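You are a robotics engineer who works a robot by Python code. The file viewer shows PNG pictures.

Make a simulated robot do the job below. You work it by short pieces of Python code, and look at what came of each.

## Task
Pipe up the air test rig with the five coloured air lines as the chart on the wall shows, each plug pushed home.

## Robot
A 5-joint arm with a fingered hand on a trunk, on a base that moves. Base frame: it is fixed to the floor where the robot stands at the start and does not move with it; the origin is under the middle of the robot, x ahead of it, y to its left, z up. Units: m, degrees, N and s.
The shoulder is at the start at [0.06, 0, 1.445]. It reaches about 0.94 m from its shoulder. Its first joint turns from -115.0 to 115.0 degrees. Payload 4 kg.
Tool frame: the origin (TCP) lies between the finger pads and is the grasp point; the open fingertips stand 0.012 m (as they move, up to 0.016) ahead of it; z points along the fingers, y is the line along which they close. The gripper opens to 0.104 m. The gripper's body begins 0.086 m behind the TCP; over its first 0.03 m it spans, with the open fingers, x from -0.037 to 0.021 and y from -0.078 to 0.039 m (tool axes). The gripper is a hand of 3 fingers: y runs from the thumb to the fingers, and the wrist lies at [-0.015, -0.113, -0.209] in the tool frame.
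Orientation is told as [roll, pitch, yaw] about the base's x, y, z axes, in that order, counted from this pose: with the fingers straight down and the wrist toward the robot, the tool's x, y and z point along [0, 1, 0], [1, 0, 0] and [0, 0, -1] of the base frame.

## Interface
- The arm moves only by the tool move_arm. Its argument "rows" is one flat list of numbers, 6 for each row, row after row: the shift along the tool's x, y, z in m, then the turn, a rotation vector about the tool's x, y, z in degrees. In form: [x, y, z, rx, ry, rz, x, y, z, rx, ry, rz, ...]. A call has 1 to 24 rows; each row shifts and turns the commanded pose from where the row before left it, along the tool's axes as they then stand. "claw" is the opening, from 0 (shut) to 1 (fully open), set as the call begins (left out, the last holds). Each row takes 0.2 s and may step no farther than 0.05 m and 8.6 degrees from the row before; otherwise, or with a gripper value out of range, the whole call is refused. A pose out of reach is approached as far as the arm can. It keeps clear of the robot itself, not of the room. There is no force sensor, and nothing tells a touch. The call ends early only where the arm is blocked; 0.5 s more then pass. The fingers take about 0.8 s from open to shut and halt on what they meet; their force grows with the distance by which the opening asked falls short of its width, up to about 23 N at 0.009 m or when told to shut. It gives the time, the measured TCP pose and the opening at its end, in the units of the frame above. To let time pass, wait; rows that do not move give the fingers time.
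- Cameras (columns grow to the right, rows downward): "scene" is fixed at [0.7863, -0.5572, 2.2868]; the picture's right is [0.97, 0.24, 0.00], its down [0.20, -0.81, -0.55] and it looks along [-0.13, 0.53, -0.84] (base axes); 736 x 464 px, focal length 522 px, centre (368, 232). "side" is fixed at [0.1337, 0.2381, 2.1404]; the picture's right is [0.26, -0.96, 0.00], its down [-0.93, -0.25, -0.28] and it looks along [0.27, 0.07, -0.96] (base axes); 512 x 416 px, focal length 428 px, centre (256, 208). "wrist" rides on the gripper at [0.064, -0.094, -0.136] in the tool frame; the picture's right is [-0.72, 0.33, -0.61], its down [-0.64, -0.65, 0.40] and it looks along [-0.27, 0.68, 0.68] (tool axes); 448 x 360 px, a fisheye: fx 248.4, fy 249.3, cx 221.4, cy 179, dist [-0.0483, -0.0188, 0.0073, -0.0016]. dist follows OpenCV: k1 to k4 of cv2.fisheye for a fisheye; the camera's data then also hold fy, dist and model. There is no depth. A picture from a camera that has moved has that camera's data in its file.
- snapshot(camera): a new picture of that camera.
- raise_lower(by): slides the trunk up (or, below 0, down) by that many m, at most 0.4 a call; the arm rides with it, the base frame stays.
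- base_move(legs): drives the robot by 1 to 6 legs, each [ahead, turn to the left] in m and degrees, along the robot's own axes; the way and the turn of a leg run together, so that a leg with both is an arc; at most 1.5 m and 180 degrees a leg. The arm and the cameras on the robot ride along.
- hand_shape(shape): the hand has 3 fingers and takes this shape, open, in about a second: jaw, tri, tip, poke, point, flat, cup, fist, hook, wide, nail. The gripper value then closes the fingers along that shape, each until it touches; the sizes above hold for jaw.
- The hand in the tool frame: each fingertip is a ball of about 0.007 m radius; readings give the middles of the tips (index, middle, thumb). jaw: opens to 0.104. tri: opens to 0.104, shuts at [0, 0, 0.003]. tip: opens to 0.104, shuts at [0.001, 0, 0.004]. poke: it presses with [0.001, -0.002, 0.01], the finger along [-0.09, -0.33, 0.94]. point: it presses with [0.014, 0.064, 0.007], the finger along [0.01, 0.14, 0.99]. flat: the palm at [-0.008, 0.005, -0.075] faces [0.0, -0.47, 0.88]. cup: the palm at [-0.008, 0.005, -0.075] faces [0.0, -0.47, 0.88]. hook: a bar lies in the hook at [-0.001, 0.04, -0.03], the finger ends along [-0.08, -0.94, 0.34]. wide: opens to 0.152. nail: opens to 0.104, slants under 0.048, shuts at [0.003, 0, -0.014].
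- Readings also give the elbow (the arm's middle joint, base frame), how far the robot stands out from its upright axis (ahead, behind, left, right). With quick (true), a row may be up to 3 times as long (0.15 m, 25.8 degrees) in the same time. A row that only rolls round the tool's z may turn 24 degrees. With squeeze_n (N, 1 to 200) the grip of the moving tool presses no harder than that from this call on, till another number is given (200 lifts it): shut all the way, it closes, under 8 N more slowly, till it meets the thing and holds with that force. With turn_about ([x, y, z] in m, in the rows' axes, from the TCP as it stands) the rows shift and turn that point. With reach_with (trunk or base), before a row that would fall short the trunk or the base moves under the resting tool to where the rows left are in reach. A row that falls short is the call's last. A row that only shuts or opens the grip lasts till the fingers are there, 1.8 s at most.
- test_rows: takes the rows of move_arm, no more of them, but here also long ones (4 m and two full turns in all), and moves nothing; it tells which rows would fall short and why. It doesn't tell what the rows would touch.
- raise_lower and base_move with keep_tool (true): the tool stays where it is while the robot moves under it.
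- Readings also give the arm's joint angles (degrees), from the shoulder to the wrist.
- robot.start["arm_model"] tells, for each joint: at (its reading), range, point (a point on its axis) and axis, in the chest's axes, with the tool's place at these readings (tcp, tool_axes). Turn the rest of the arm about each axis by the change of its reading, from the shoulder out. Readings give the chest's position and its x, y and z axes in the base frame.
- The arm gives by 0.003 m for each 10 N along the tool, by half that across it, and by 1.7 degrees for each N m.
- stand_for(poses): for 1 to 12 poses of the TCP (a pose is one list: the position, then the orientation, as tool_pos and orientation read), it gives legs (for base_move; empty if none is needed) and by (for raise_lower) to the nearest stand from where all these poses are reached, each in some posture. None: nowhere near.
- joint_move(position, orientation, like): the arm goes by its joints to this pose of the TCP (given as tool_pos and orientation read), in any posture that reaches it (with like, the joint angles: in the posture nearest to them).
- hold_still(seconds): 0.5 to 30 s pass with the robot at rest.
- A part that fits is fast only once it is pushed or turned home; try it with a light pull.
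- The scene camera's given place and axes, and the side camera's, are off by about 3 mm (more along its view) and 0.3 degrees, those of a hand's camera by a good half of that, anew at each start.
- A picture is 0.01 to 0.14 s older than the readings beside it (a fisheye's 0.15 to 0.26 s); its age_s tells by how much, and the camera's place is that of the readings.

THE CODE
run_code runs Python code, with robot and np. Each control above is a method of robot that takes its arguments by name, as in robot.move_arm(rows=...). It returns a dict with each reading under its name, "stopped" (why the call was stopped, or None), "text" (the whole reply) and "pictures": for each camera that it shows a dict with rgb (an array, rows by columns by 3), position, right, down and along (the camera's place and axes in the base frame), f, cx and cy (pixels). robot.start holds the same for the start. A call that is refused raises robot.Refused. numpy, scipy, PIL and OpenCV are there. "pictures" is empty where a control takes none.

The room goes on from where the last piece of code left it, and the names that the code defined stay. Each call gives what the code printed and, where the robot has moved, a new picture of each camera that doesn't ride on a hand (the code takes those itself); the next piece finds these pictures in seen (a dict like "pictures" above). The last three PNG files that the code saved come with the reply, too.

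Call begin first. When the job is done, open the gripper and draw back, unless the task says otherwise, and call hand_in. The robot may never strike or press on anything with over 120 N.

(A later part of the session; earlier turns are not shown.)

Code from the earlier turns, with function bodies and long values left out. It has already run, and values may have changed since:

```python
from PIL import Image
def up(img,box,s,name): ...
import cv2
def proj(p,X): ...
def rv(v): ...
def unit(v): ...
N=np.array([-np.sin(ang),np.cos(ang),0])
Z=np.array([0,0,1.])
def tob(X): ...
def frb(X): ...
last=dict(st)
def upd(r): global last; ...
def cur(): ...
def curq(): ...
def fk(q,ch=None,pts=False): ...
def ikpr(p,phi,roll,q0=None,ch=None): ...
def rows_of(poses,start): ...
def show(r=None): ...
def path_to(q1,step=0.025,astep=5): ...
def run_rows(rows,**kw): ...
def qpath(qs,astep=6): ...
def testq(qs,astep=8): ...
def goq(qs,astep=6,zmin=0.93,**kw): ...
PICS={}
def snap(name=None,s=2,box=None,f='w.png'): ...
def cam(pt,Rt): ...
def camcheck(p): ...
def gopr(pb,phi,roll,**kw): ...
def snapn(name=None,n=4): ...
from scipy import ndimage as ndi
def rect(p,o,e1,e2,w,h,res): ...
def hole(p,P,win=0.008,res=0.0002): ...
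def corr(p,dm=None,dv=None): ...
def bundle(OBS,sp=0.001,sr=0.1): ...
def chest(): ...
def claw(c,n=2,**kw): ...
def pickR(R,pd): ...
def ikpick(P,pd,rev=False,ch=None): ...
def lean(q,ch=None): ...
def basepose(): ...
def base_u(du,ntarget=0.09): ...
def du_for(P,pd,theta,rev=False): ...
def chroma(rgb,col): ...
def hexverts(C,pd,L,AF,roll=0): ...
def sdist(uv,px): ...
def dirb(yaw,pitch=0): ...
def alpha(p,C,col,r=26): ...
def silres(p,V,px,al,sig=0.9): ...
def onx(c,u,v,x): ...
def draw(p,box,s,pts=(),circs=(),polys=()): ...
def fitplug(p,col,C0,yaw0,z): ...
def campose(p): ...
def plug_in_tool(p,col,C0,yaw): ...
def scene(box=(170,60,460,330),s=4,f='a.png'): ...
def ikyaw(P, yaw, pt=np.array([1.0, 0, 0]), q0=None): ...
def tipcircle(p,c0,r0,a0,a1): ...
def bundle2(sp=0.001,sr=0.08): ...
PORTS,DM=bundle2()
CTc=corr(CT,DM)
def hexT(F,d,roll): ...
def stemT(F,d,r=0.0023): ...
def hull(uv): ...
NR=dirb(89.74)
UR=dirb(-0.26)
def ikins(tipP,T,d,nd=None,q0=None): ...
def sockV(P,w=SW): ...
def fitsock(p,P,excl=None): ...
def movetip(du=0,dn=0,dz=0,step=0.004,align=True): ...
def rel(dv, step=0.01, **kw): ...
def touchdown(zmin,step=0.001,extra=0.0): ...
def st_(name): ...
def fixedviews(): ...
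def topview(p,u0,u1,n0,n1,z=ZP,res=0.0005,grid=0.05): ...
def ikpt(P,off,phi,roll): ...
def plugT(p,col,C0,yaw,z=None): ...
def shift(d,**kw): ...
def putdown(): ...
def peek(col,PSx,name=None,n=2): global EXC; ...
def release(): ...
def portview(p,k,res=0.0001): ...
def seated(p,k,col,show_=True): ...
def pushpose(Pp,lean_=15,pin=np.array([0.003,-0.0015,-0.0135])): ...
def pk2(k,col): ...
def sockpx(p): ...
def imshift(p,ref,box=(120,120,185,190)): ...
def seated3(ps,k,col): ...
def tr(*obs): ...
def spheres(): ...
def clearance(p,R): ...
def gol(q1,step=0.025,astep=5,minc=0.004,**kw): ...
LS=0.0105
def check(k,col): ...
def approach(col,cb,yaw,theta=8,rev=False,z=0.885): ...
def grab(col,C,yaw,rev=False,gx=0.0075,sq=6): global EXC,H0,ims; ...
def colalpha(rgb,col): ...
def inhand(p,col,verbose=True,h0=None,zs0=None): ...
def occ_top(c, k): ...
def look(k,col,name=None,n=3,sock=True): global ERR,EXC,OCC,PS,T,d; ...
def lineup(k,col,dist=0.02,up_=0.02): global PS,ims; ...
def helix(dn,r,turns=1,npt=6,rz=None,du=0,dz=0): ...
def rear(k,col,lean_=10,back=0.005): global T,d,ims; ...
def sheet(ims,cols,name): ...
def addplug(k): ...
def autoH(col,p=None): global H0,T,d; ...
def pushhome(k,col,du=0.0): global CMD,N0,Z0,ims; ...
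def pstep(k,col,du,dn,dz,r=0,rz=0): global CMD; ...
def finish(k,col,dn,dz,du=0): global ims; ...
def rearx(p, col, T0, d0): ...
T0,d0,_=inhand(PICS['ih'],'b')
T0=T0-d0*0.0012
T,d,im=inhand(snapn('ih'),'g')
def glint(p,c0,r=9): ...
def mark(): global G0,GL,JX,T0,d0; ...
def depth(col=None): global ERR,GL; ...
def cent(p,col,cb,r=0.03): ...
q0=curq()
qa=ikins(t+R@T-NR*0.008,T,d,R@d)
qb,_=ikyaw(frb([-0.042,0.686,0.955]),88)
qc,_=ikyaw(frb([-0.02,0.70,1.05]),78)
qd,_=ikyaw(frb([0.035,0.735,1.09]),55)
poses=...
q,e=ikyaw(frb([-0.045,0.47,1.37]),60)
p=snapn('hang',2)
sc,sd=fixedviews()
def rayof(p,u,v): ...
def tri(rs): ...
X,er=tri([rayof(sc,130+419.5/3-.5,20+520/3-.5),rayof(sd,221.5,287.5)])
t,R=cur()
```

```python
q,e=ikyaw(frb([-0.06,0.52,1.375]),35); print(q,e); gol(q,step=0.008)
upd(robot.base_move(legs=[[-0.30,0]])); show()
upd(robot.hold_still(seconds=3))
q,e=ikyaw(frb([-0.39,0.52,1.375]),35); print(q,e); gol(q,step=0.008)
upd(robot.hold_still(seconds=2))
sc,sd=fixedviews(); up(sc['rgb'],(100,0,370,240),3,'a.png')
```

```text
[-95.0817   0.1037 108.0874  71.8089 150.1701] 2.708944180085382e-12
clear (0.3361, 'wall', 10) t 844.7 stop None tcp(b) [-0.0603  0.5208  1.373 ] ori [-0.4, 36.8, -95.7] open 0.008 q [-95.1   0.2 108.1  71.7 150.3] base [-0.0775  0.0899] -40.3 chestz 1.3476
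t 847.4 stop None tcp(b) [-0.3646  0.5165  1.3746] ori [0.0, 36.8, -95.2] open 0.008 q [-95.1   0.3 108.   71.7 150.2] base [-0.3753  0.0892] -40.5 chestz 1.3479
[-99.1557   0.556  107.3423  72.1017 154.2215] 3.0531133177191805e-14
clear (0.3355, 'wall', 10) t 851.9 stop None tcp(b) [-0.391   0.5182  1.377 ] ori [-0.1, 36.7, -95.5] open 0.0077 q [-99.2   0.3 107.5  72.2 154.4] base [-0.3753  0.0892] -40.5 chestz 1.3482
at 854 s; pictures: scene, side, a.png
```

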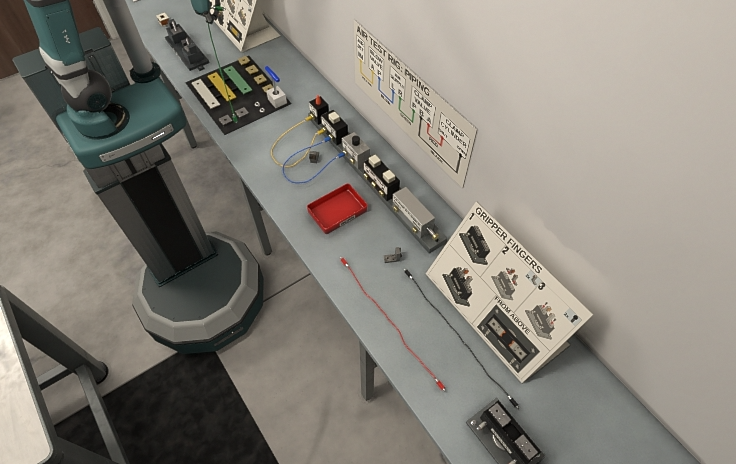

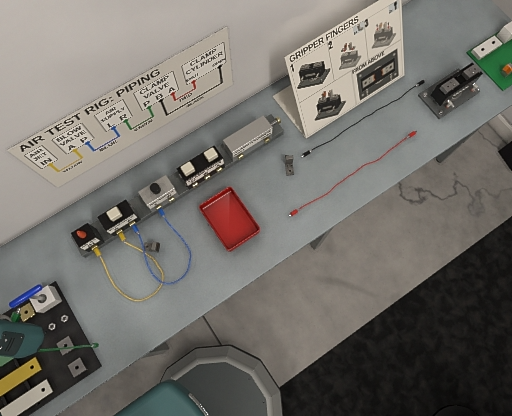

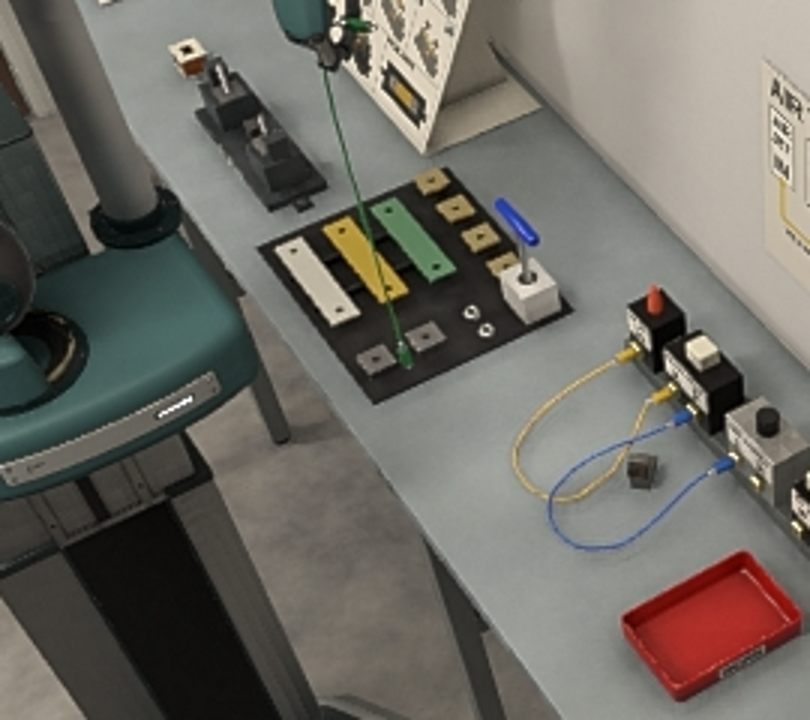

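```python
q,e=ikyaw(frb([-0.39,0.54,1.33]),35); gol(q,step=0.008)
L0=np.array([-0.425,0.515]); hd=np.radians(20)
for ph,r in ((8,0.452),(20,0.455),(35,0.46),(50,0.465),(62,0.465)):
    a=np.radians(ph); P=[L0[0]+r*np.sin(a)*np.cos(hd),L0[1]+r*np.sin(a)*np.sin(hd),0.85+r*np.cos(a)]
    q,e=ikyaw(frb(P),35); gol(q,step=0.015)
upd(robot.hold_still(seconds=0.5))
sc,sd=fixedviews()
Image.fromarray(topview(sc,-0.6,0.4,0.34,0.82,res=0.0008)).save('c.png')
```

```text
clear (0.3161, 'wall', 10) t 855.9 stop None tcp(b) [-0.3903  0.5409  1.3275] ori [-0.2, 36.7, -95.5] open 0.0064 q [-98.6   6.1 108.8  65.2 153.8] base [-0.3753  0.0892] -40.5 chestz 1.3482
clear (0.3165, 'wall', 10) t 857.0 stop None tcp(b) [-0.3666  0.5351  1.2988] ori [-0.2, 36.7, -95.5] open 0.0064 q [-95.3   6.7 113.1  60.2 150.4] base [-0.3753  0.0892] -40.5 chestz 1.3482
clear (0.2879, 'wall', 10) t 859.1 stop None tcp(b) [-0.2774  0.5674  1.2776] ori [-0.2, 36.7, -95.4] open 0.0077 q [-83.2  13.4 108.2  58.5 138.3] base [-0.3753  0.0892] -40.5 chestz 1.3482
clear (0.2508, 'wall', 10) t 861.4 stop None tcp(b) [-0.1768  0.6101  1.2258] ori [0.1, 36.8, -95.2] open 0.0081 q [-72.3  26.3  98.5  55.  127.3] base [-0.3753  0.0892] -40.5 chestz 1.3482
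clear (0.1982, 'tops', 0) t 863.6 stop None tcp(b) [-0.0898  0.6355  1.1492] ori [0.1, 36.8, -95.3] open 0.0081 q [-64.5  41.4  86.9  51.5 119.5] base [-0.3753  0.0892] -40.5 chestz 1.3482
clear (0.1269, 'tops', 1) t 865.4 stop None tcp(b) [-0.0405  0.6553  1.0675] ori [-0.3, 36.7, -95.4] open 0.0081 q [-60.9  55.7  74.7  49.6 115.9] base [-0.3753  0.0892] -40.5 chestz 1.3482
at 866 s; pictures: scene, side, c.png
```

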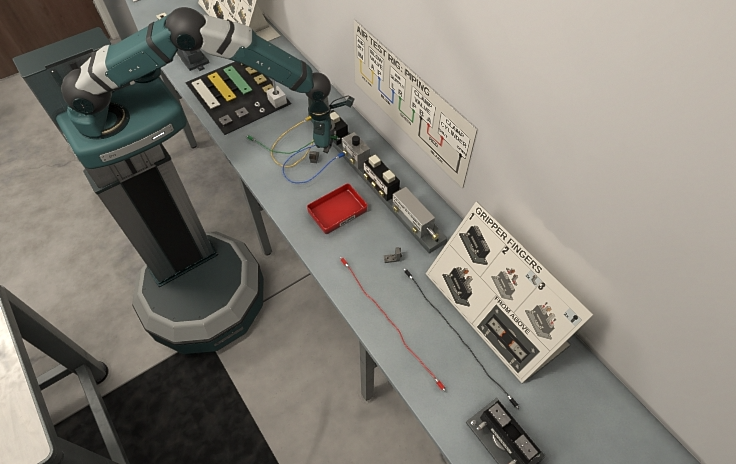

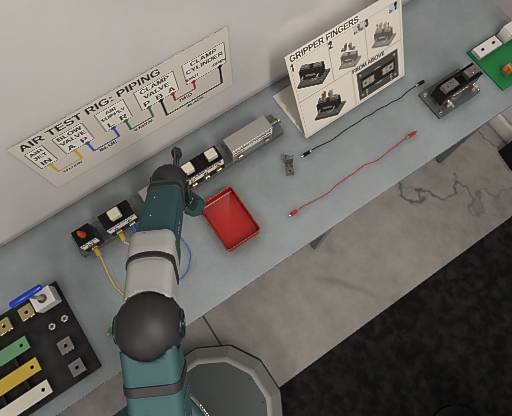

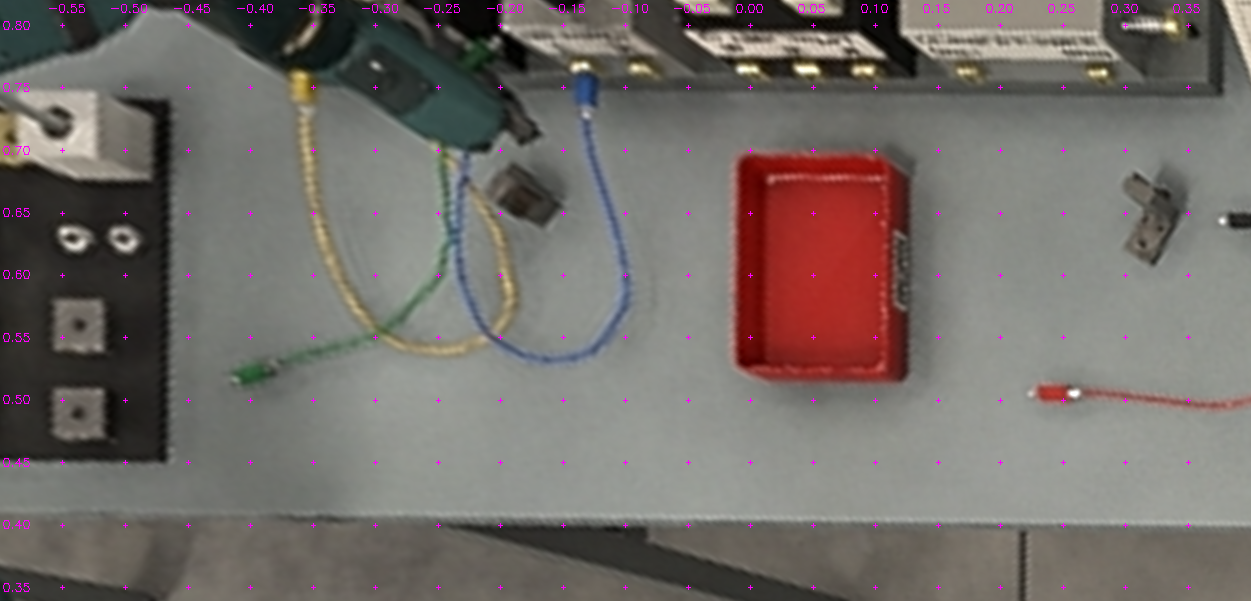

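```python
upd(robot.base_move(legs=[[0.20,0]],keep_tool=True)); show()
q,e=ikyaw(frb([-0.01,0.66,1.0]),55); gol(q,step=0.015)
upd(robot.base_move(legs=[[0.18,0]],keep_tool=True)); show()
q,e=ikyaw(frb([0.022,0.665,0.94]),88); gol(q,step=0.015)
for i in range(3):
    s2=robot.snapshot(camera='scene')['pictures']['scene']; print(last['time'],cent(s2,'g',[-0.395,0.515],0.035)); upd(robot.hold_still(seconds=4))
sc,sd=fixedviews(); print(last['time'],cent(sc,'g',[-0.395,0.515],0.035))
Image.fromarray(topview(sc,-0.6,0.4,0.34,0.82,res=0.0008)).save('c.png')
p=snapn('ih'); up(p['rgb'],(0,0,448,360),2,'w.png')
```

```text
t 870.5 stop None tcp(b) [-0.04    0.6556  1.0673] ori [-0.2, 36.7, -95.3] open 0.0086 q [-80.2  46.5  93.6  39.8 135.3] base [-0.1767  0.0907] -40.2 chestz 1.3476
clear (0.0818, 'tops', 16) t 872.2 stop None tcp(b) [-0.0073  0.6588  0.9996] ori [-0.2, 36.9, -75.4] open 0.0086 q [-75.9  56.8  86.8  36.3 111.1] base [-0.1769  0.0907] -40.2 chestz 1.3476
t 876.8 stop None tcp(b) [-0.0051  0.6593  1.0002] ori [-0.3, 36.9, -75.5] open 0.0065 q [-95.2  55.3  90.4  34.3 130.4] base [0.0019 0.0922] -40.2 chestz 1.3479
clear (0.0469, 'tray', 13) t 879.2 stop None tcp(b) [0.0219 0.6629 0.9396] ori [-0.6, 36.9, -42.6] open 0.0071 q [-90.7  65.6  81.1  33.4  92.7] base [0.0018 0.0921] -40.2 chestz 1.3479
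879.2 [-0.3841  0.5221]
883.4 [-0.3829  0.5196]
887.4 [-0.3829  0.5196]
891.4 [-0.3828  0.5196]
at 891 s; pictures: scene, side, c.png, w.png
```

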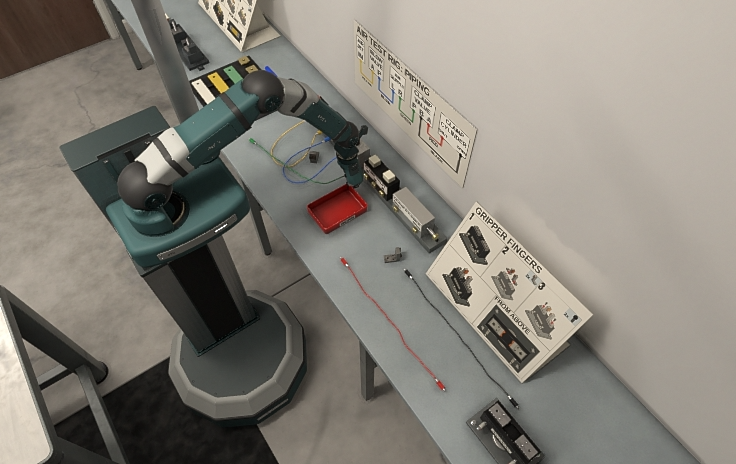

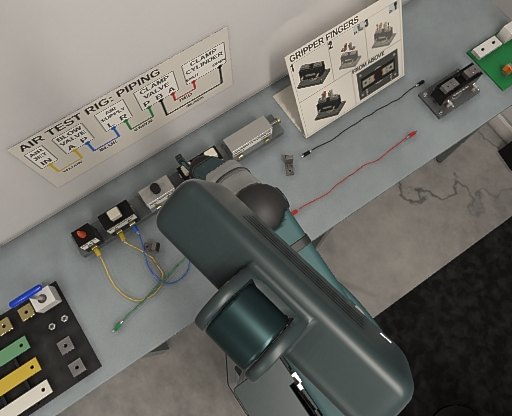

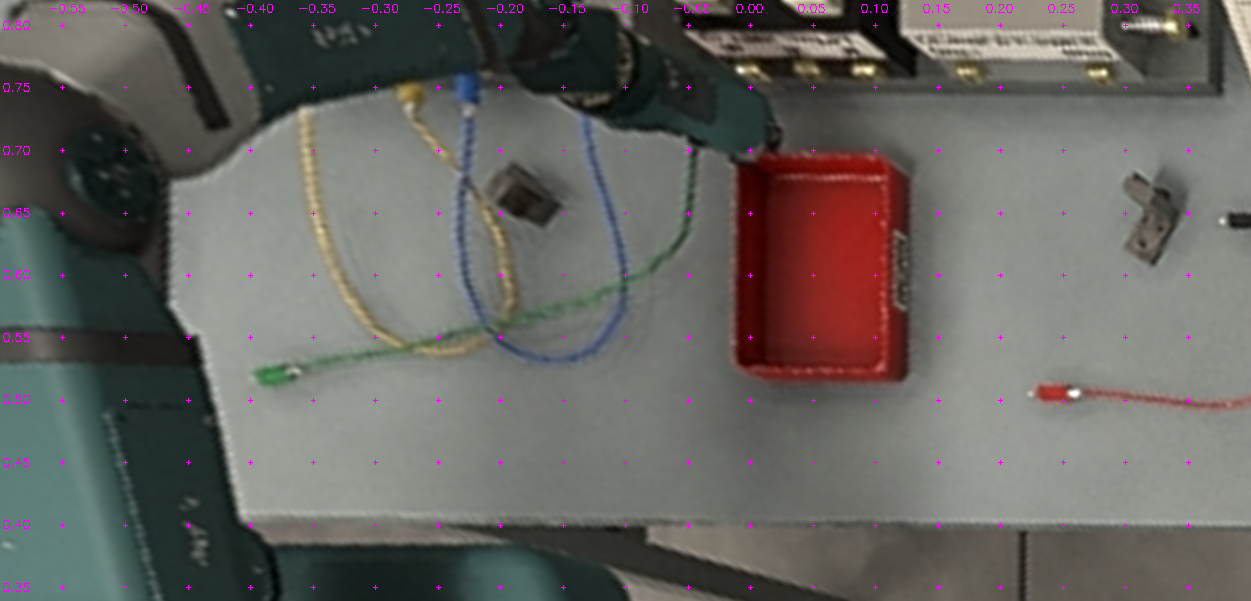

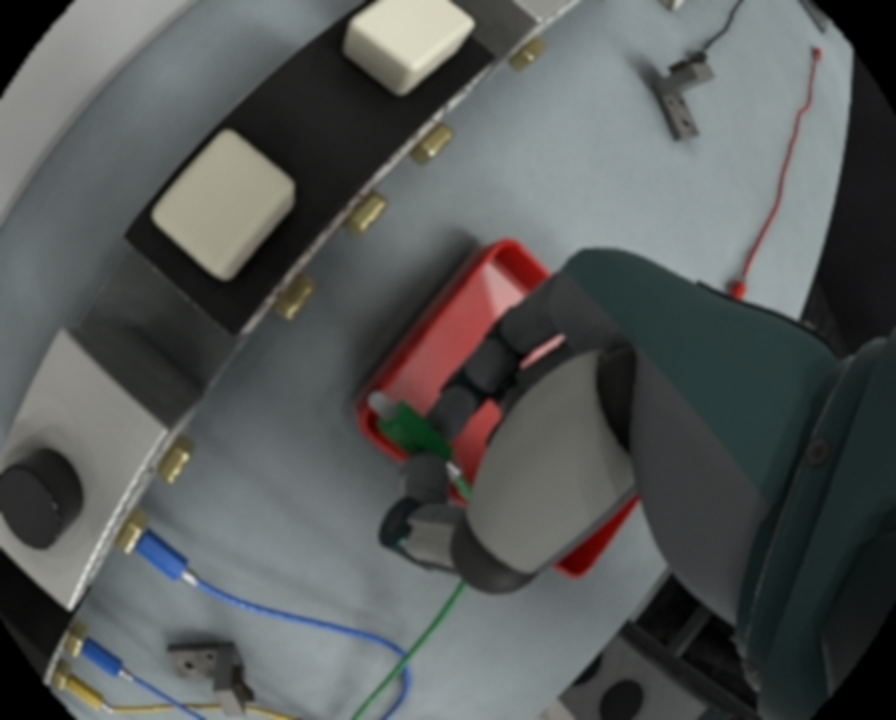

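```python
hs=[]
for i in range(2):
    shift(0.001*N); upd(robot.hold_still(seconds=0.5)); hs.append(autoH('g'))
H0=-0.07; T,d,im=inhand(snapn('ih'),'g'); Image.fromarray(im).save('b.png')
for dist in (0.02,0.012,0.0,-0.006,-0.011):
    q=ikins(PORTS[5]-NR*dist,T,d); print('  ',dist,q,q[1:4].sum(),clearance(*fk(q)))
```

```text
nn [0.0957 0.9916 0.087 ] auto H0 0.167
nn [0.0957 0.9916 0.087 ] auto H0 0.188
inhand x [ 0.0263 -0.0041 -0.0204 -0.2648  0.1084 44.0278] tip [ 0.0364 -0.0129 -0.0168] h -0.070 cost 32.4
   0.02 [-90.2147  75.0864  70.6027  38.3267 106.1656] 184.01590978246253 (-0.0069, 'tray', 13)
   0.012 [-90.2048  76.1389  68.0334  39.8436 106.1556] 184.0159010360788 (-0.0069, 'tray', 13)
   0.0 [-90.1904  77.8454  63.9509  42.2196 106.1412] 184.01588858743204 (-0.0018, 'tray', 15)
   -0.006 [-90.1835  78.7652  61.7886  43.462  106.1343] 184.0158826472125 (-0.0018, 'tray', 15)
   -0.011 [-90.1778  79.571   59.9146  44.5303 106.1286] 184.01587783420828 (-0.0014, 'tray', 15)
at 894 s; pictures: scene, side, b.png
```

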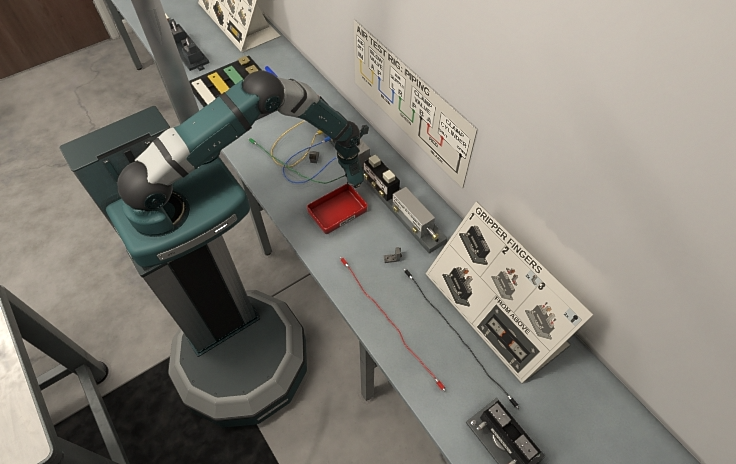

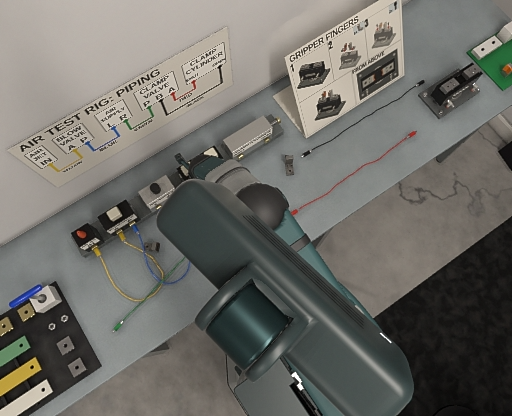

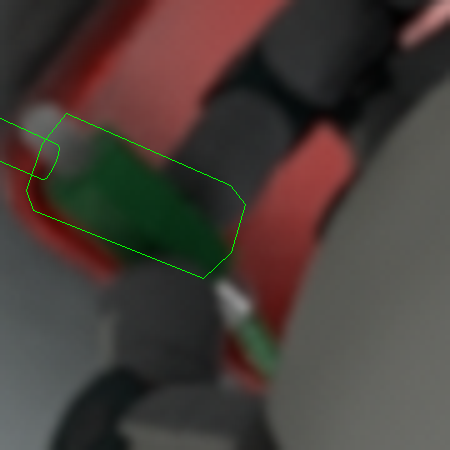

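```python
def colalpha(rgb,col):
    c=chroma(rgb,col)
    if col in 'gb': c=np.maximum(c,0 if col=='g' else 3)
    bg=np.percentile(c,25)
    fg=np.maximum(ndi.maximum_filter(ndi.gaussian_filter(c,0.7),3),bg+0.35*(np.percentile(c,96)-bg))
    return ((c-bg)/(fg-bg)).clip(0,1)
q,e=ikyaw(frb([0.026,0.682,0.935]),88); gol(q,step=0.01); upd(robot.hold_still(seconds=0.5))
p=snapn('ih2'); print(last['fingertips'],autoH('g',p)); ims=[]
for h in (-0.07,-0.2):
    H0=h; T,d,im=inhand(p,'g'); ims.append(im)
    for dist in (0.02,0.012,0.0,-0.006,-0.011):
        q=ikins(PORTS[5]-NR*dist,T,d); print('  ',dist,q,q[1:4].sum(),clearance(*fk(q)))
ims.append(draw(p,(180,175,270,265),5)); ims.append(draw(PICS['dp'],(180,175,270,265),5))
sheet(ims,4,'a.png')
```

```text
clear (0.0384, 'cv', 3) t 894.3 stop None tcp(b) [0.0292 0.681  0.9369] ori [-0.6, 37.0, -42.8] open 0.0067 q [-90.   68.1  75.7  36.4  92. ] base [0.0018 0.0921] -40.2 chestz 1.3479
nn [0.0957 0.9916 0.087 ] auto H0 -0.215
[[0.0038, 0.007, -0.012], [-0.008, -0.0033, -0.0593], [0.0016, -0.0158, -0.014]] -0.21474481585939537
inhand x [ 0.0223 -0.0045 -0.0116  0.0059 -0.0924 55.1759] tip [ 0.0328 -0.0043 -0.0144] h -0.070 cost 9.7
   0.02 [-89.1717  76.2137  66.6788  41.1268  86.1985] 184.01935869363783 (0.0005, 'tray', 13)
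   0.012 [-89.1765  77.3806  63.9141  42.7246  86.2034] 184.01935682799567 (0.0041, 'tray', 15)
   0.0 [-89.1836  79.2895  59.4769  45.253   86.2104] 184.01935417576888 (0.0066, 'tray', 15)
   -0.006 [-89.187   80.3292  57.0998  46.5903  86.2138] 184.01935291156232 (0.0073, 's6', 14)
   -0.011 [-89.1897  81.2477  55.0213  47.7504  86.2166] 184.01935188792208 (0.0023, 's6', 14)
inhand x [ 0.0225 -0.0045 -0.0117 -0.0748 -0.1996 54.2342] tip [ 0.0328 -0.0067 -0.0177] h -0.200 cost 9.6
   0.02 [-89.1756  81.1351  55.6851  54.7213  86.1977] 191.54144256266568 (-0.0007, 'tray', 13)
   0.012 [-89.1804  82.6874  52.1992  56.6548  86.2026] 191.5414369204927 (0.0043, 'tray', 13)
   0.0 [-89.1873  85.3545  46.3251  59.8619  86.2096] 191.541428889233 (0.0075, 'tray', 15)
   -0.006 [-89.1907  86.9012  42.9782  61.662   86.2131] 191.54142506037562 (0.0023, 'cv', 5)
   -0.011 [-89.1934  88.347   39.8858  63.3086  86.2159] 191.54142195686018 (-0.0027, 'cv', 5)
at 895 s; pictures: scene, side, a.png
```

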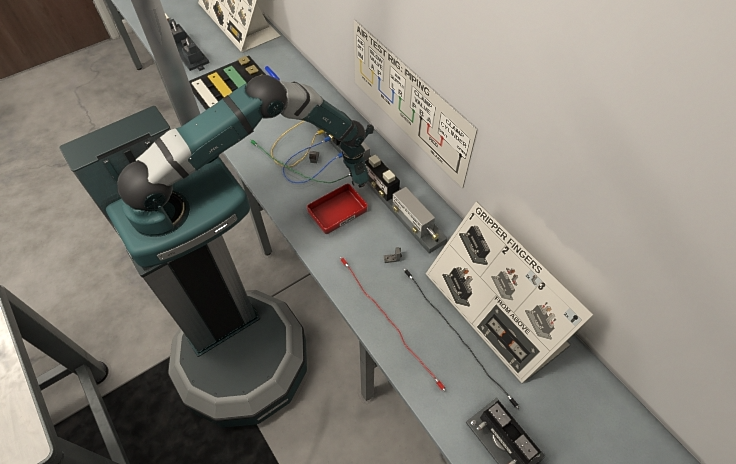

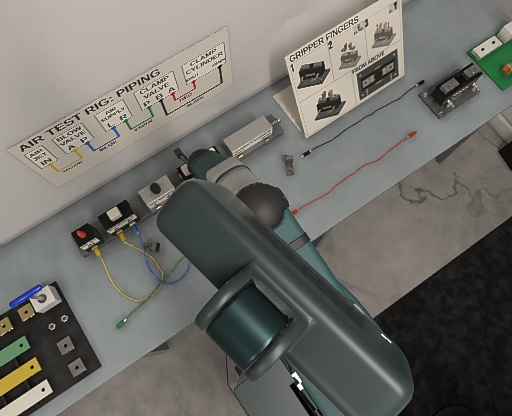

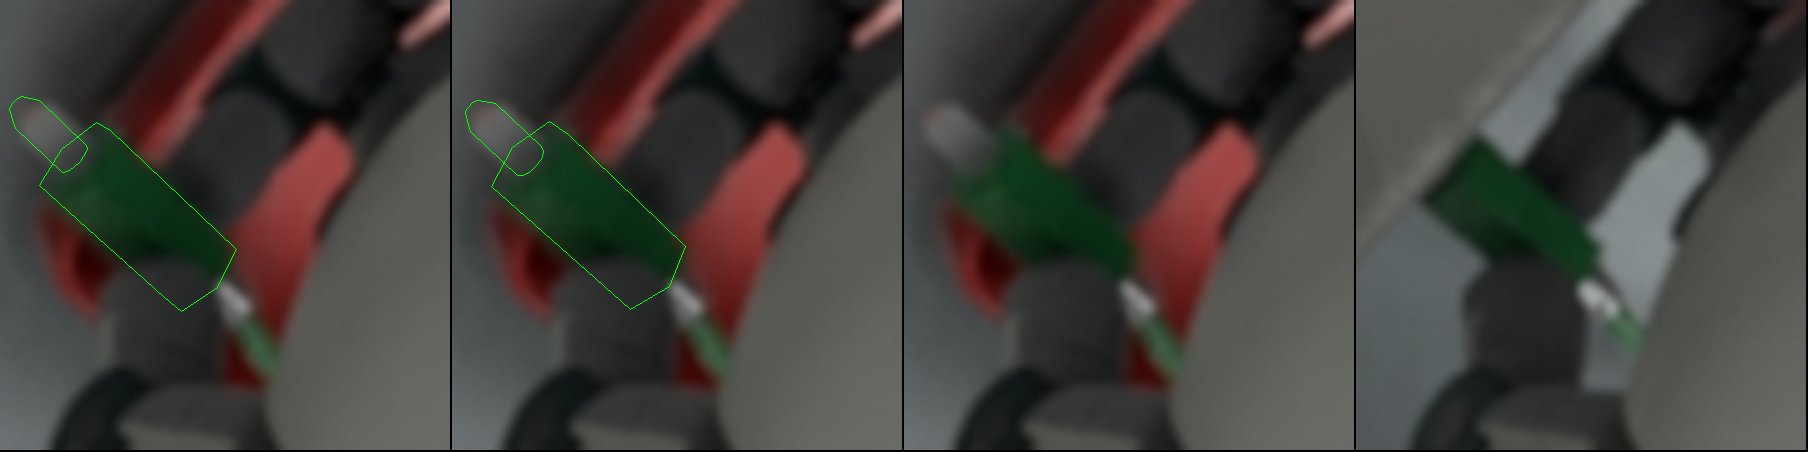

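```python
Ps,x=fitsock(p,PORTS[5]); print(x*1e3)
H0=-0.11; T,d1,im=inhand(p,'g'); T=T-d1*0.001
_,d,_=inhand(p,'g',h0=-0.06)
PS=PORTS[5].copy()
gol(ikins(PS-NR*0.012+Z*0.016,T,d),step=0.008); upd(robot.hold_still(seconds=0.5))
p=snapn('s5'); Ps,x=fitsock(p,PORTS[5]); print(x*1e3); ims=[draw(p,(140,140,260,260),4,polys=[hull(proj(corr(p,DM),sockV(Ps)))])]
gol(ikins(PS-NR*0.008,T,d),step=0.006); upd(robot.hold_still(seconds=0.5))
p=snapn('ih'); Tn,dn,im=inhand(p,'g'); ims.append(cv2.resize(im,(480,480)))
mark(); ims.append(depth())
sheet(ims,3,'a.png')
s2=robot.snapshot(camera='scene')['pictures']['scene']; print(last['time'],cent(s2,'g',[-0.36,0.52],0.04))
```

```text
[ 0.3903 -0.9624 16.6767]
inhand x [ 0.0224 -0.0045 -0.0116 -0.0172 -0.1259 -4.9517] tip [ 0.0328 -0.005  -0.0154] h -0.110 cost 9.7
inhand x [ 0.0223 -0.0045 -0.0116  0.012  -0.0844 55.1942] tip [ 0.0328 -0.0041 -0.0141] h -0.060 cost 9.7
clear (0.0176, 'tray', 13) t 896.1 stop None tcp(b) [0.0343 0.6859 0.9072] ori [-4.4, 37.0, -40.0] open 0.0067 q [-89.3  75.1  66.1  42.   86.6] base [0.0018 0.0921] -40.2 chestz 1.3479
[ 1.1226 -0.3374 15.9151]
Traceback (most recent call last):
  File "code151", line 7, in <module>
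    gol(ikins(PS-NR*0.008,T,d),step=0.006); upd(robot.hold_still(seconds=0.5))
    ~~~^^^^^^^^^^^^^^^^^^^^^^^^^^^^^^^^^^^
  File "code66", line 24, in gol
    assert cl[0]>min(minc,c0-0.0005),('too close',cl)
           ^^^^^^^^^^^^^^^^^^^^^^^^^
AssertionError: ('too close', (0.0026, 'tray', 15))
at 897 s; pictures: scene, side
```

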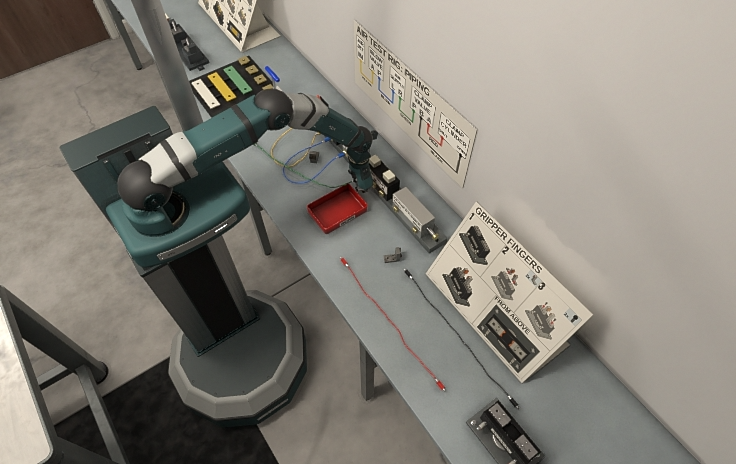

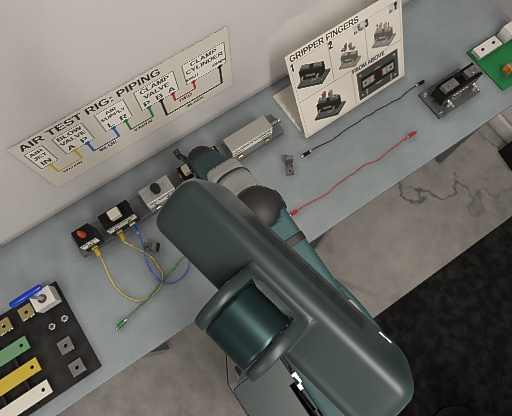

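```python
PS=PORTS[5]+UR*0.0007-NR*0.0004
gol(ikins(PS-NR*0.005+Z*0.008,T,d),step=0.006,minc=0.002)
gol(ikins(PS-NR*0.005+Z*0.0005,T,d),step=0.005,minc=0.002); upd(robot.hold_still(seconds=0.5))
p=snapn('ih'); Tn,dn,im=inhand(p,'g'); ims.append(cv2.resize(im,(480,480)))
mark(); ims.append(depth())
sheet(ims,3,'a.png')
s2=robot.snapshot(camera='scene')['pictures']['scene']; print(last['time'],cent(s2,'g',[-0.36,0.52],0.04))
```

```text
clear (0.0109, 'tray', 15) t 897.6 stop None tcp(b) [0.0349 0.6901 0.899 ] ori [-4.5, 37.1, -40.3] open 0.0067 q [-89.1  77.   63.4  42.8  86.4] base [0.0018 0.0921] -40.2 chestz 1.3479
clear (0.0037, 'tray', 15) t 898.3 stop None tcp(b) [0.0377 0.6928 0.892 ] ori [-4.8, 37.1, -39.8] open 0.0071 q [-88.9  78.4  61.7  43.4  85.6] base [0.0018 0.0921] -40.2 chestz 1.3479
inhand x [ 0.0207 -0.0041 -0.0113 -0.0627 -0.0913  9.3546] tip [ 0.0312 -0.0059 -0.0139] h -0.110 cost 9.8
glint [228.0154 235.1215] 156.81318208750235 [-0.9782 -0.8775]
slid -0.0 lat 0.0 (151) tip [ 1.1 -3.4  0.9] tcp [ 37.8 692.8 892.4] ft [  3.8   7.  -12.    0.3 -15.  -14.7] (0.0046, 'tray')
898.8 [-0.3299  0.527 ]
at 899 s; pictures: scene, side, a.png
```

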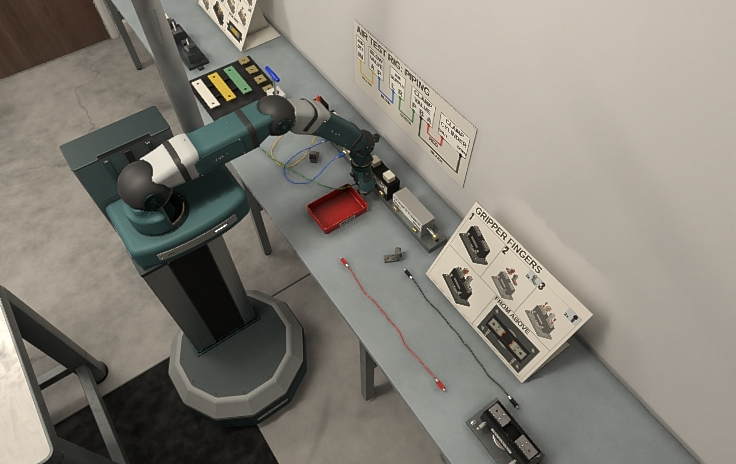

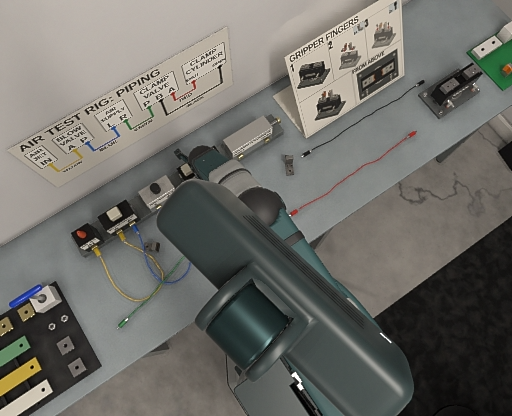

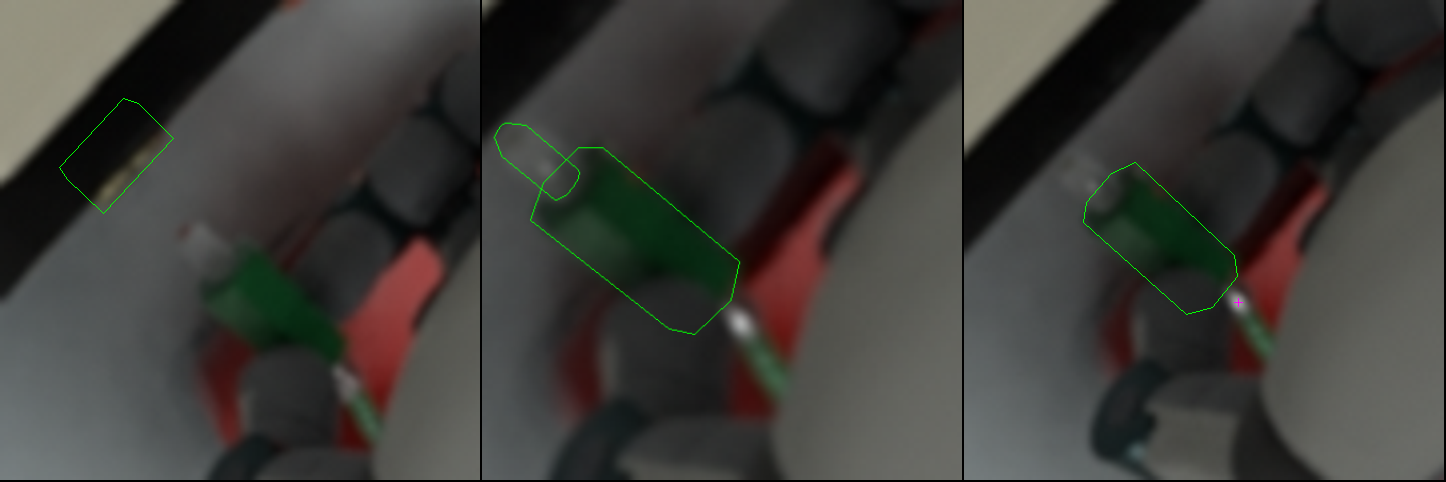

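```python
ims=[]
movetip(-0.0005,0.003,-0.0004,align=False); ims.append(depth())
movetip(0,0.002,0,align=False); ims.append(depth())
movetip(0,0.002,0.0003,align=False); ims.append(depth())
helix(0.001,0.0007,rz=0.0013,dz=0.0003); ims.append(depth())
sheet(ims,2,'a.png')
```

```text
slid 0.1 lat 0.9 (154) tip [ 0.7 -1.3 -1.7] tcp [ 37.4 694.7 889.9] ft [  3.8   7.  -12.    2.1 -14.8 -14.2] (0.0034, 'tray')
slid 0.1 lat 0.8 (143) tip [ 0.1  1.  -0.3] tcp [ 36.8 696.9 891.3] ft [  3.8   7.  -12.    2.1 -14.8 -14.2] (0.0066, 'tray')
slid -0.4 lat 0.6 (107) tip [0.4 1.4 0.5] tcp [ 37.2 697.9 892. ] ft [  3.8   7.  -12.    0.7 -15.4 -13.9] (0.0071, 'tray')
slid -1.6 lat 0.4 (96) tip [0.9 1.9 1.5] tcp [ 37.6 699.6 893.1] ft [  3.8   7.  -12.    0.7 -15.4 -13.9] (0.0088, 'tray')
at 905 s; pictures: scene, side, a.png
```

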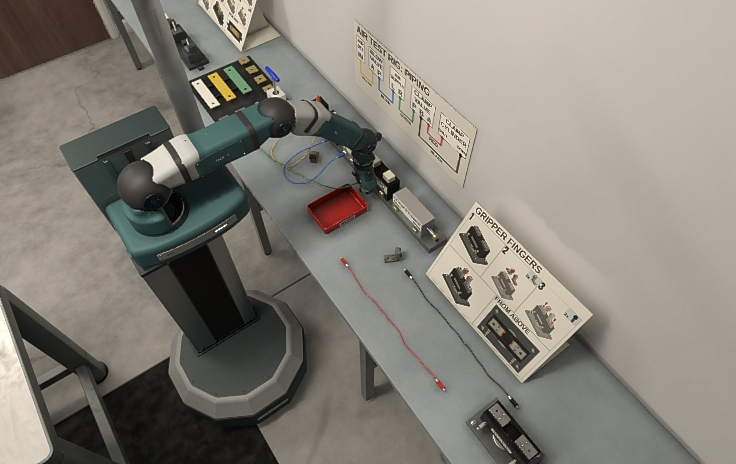

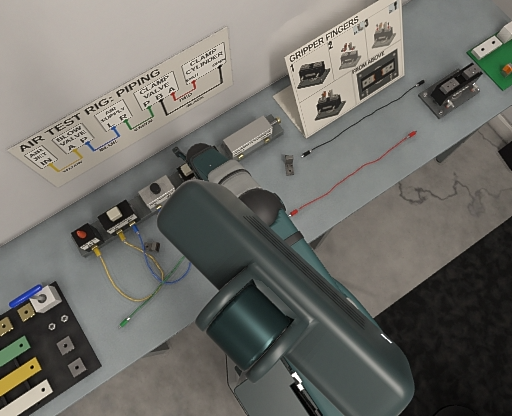

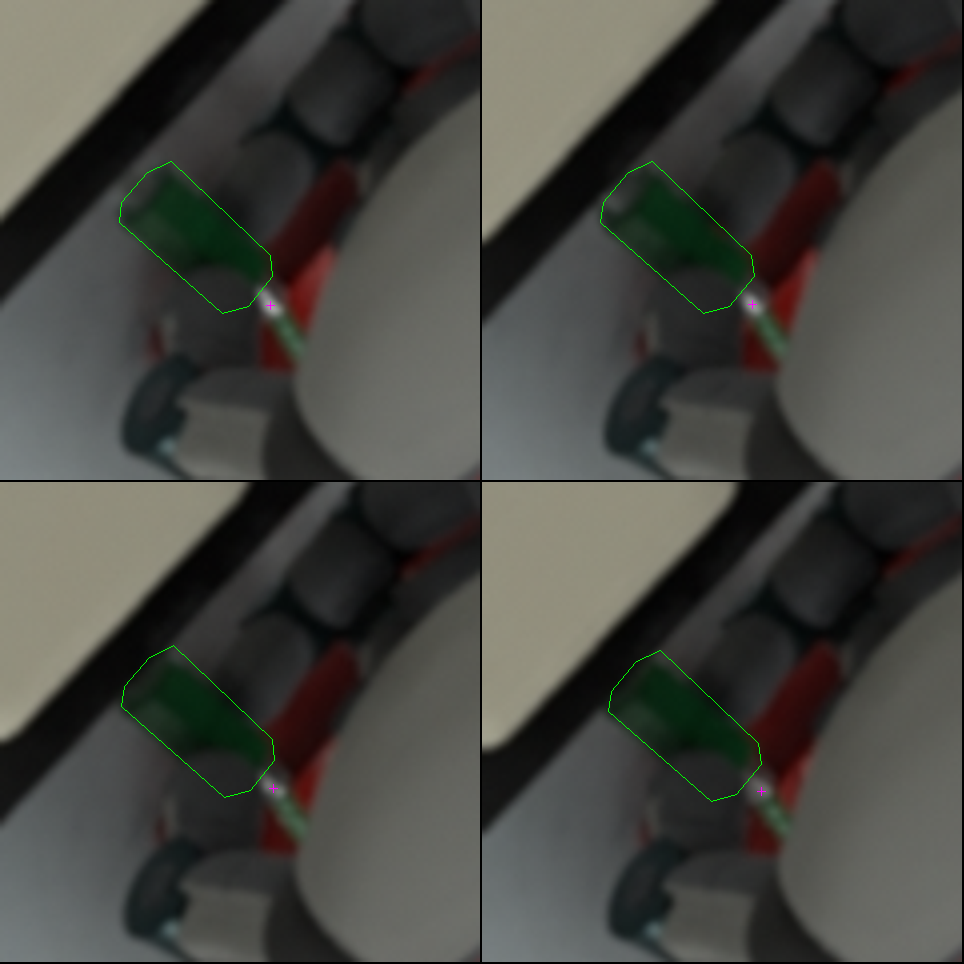

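```python
def bright(im): return (255*(im/255)**0.6).astype(np.uint8)
ims=[]
movetip(-0.0003,-0.0005,-0.0015,align=False); ims.append(bright(depth()))
movetip(0,0.0,-0.0012,align=False); ims.append(bright(depth()))
helix(0.0007,0.0008,rz=0.0008); ims.append(bright(depth()))
sheet(ims,3,'a.png')
```

```text
slid -0.0 lat 0.8 (136) tip [0.2 2.7 0.1] tcp [ 37.  698.8 891.7] ft [  3.8   7.  -12.    2.  -15.9 -15.7] (0.0081, 'tray')
slid 0.1 lat 0.8 (110) tip [-0.1  3.3 -0.9] tcp [ 36.7 699.3 890.6] ft [  3.8   7.  -12.    2.  -15.9 -15.7] (0.0071, 'tray')
slid -1.2 lat 1.0 (73) tip [ 0.7  1.8 -1.8] tcp [ 37.5 699.1 889.7] ft [  3.8   7.  -12.    2.  -15.9 -15.7] (0.0059, 'tray')
at 909 s; pictures: scene, side, a.png
```

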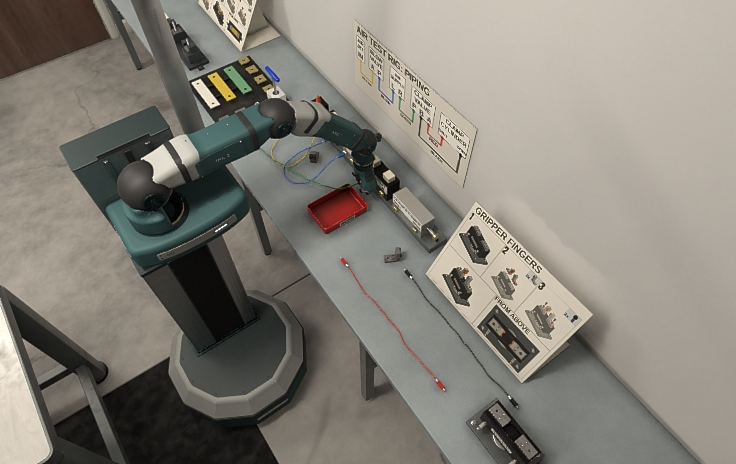

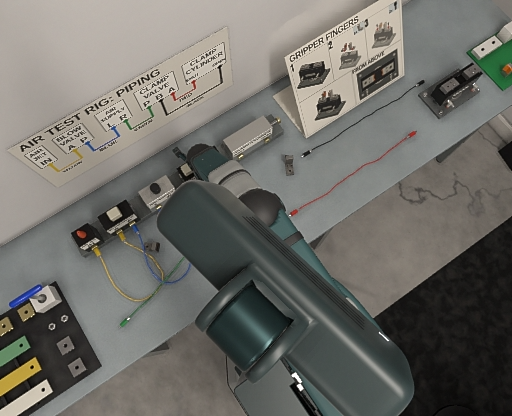

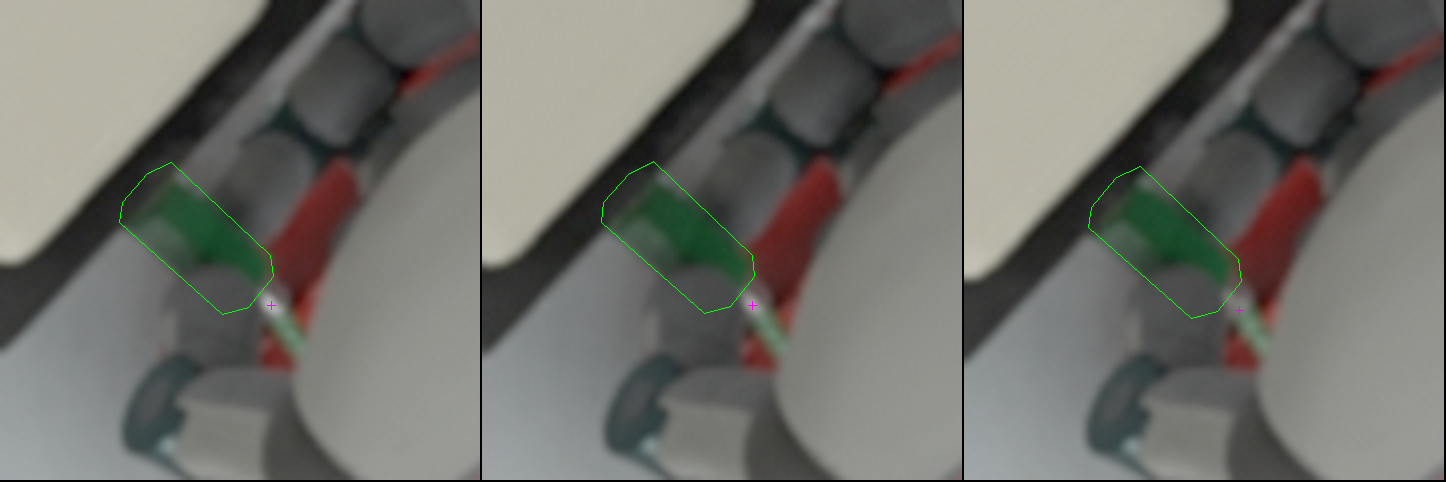

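```python
def nchroma(rgb,col):
    return chroma(rgb,col)/(rgb.astype(float).sum(-1)/3+8)
def ends(p,col,plot=False):
    F=T0-d0*LS; ss=np.arange(-0.036,0.008,0.0002); ey=unit(np.cross([0,0,1.],d0)); prof=0
    ch=np.maximum(nchroma(p['rgb'],col),0)
    for oy,oz in ((0.003,-0.004),(0.002,-0.005),(0.004,-0.002)):
        uv=proj(CTc,F+ss[:,None]*d0+ey*oy+np.array([0,0,oz])); prof=prof+ndi.map_coordinates(ch,[uv[:,1],uv[:,0]],order=1)/3
    lo=np.percentile(prof,10); hi=np.percentile(prof,75); m=prof>(lo+hi)/2; lb,n=ndi.label(m); i=np.where(lb==lb[np.argmax(ndi.gaussian_filter1d(prof,15))])[0]
    return ss[i[0]]*1e3,ss[i[-1]]*1e3
for nm in ('ih2','s5','ih','dp'): print(nm,ends(PICS[nm],'g'))
ims=[bright(draw(PICS[nm],(180,175,270,265),5)) for nm in ('ih2','s5','ih','dp')]; sheet(ims,4,'a.png')
```

```text
ih2 (np.float64(-22.20000000000008), np.float64(0.19999999999978368))
s5 (np.float64(-21.800000000000082), np.float64(-0.8000000000002103))
ih (np.float64(-24.400000000000066), np.float64(-6.200000000000178))
dp (np.float64(-24.00000000000007), np.float64(-4.400000000000189))
at 909 s; pictures: a.png
```

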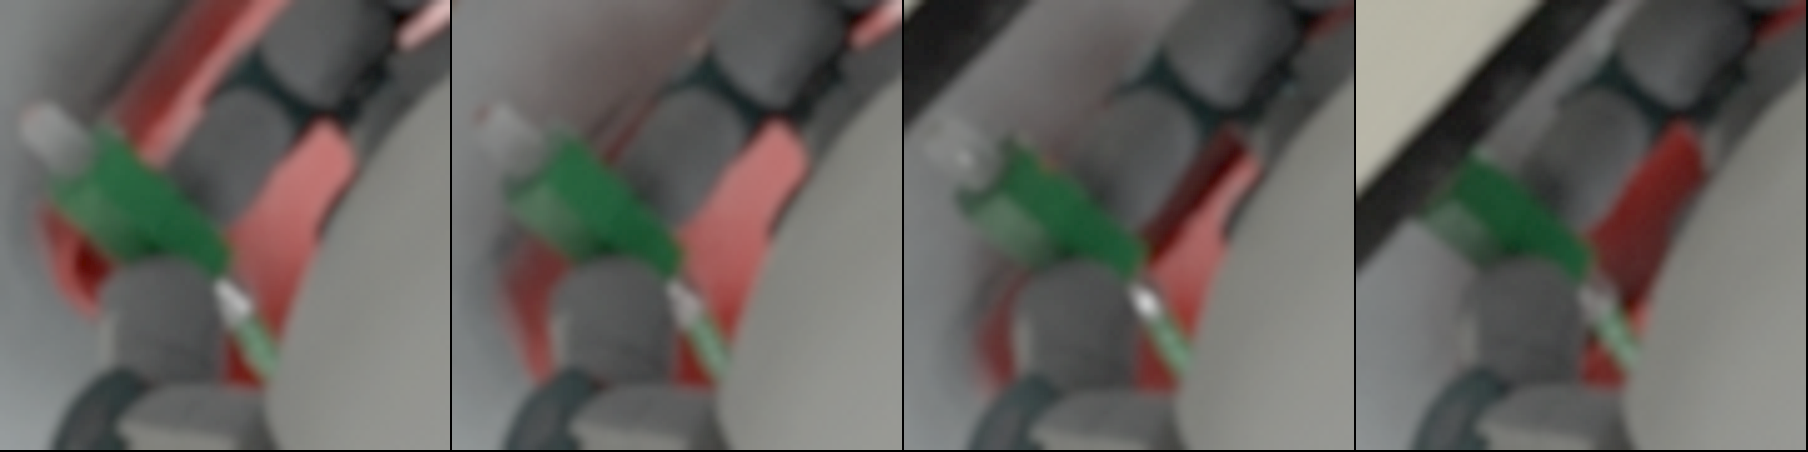

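```python
movetip(0,-0.006,0.002,align=False); movetip(0,-0.004,0.004,align=False)
p=snapn('ih',6); print(last['fingertips'],autoH('g',p)); print(ends(p,'g'))
ims=[]
for h in (0.0,-0.1):
    Tn,dn,im=inhand(p,'g',h0=h); ims.append(bright(im))
ims.append(bright(draw(p,(180,175,270,265),5))); ims.append(bright(draw(PICS['gr2'],(180,175,270,265),5)))
sheet(ims,4,'a.png'); show()
```

```text
nn [0.0442 0.989  0.1413] auto H0 -0.157
[[0.0038, 0.007, -0.012], [-0.008, -0.0033, -0.0593], [0.0028, -0.0154, -0.0152]] -0.15695092163161636
(np.float64(-22.20000000000008), np.float64(-0.4000000000002127))
inhand x [ 0.0218 -0.0044 -0.0114  0.0796 -0.0599 34.4102] tip [ 0.0322 -0.002  -0.0131] h -0.000 cost 9.6
inhand x [ 0.022  -0.0043 -0.0114  0.0148 -0.1375 34.821 ] tip [ 0.0324 -0.0039 -0.0155] h -0.100 cost 9.2
t 911.1 stop None tcp(b) [0.0375 0.6887 0.8951] ori [-4.9, 37.2, -39.8] open 0.0065 q [-89.   77.6  62.8  43.1  85.7] base [0.0018 0.0921] -40.2 chestz 1.3479
at 911 s; pictures: scene, side, a.png
```

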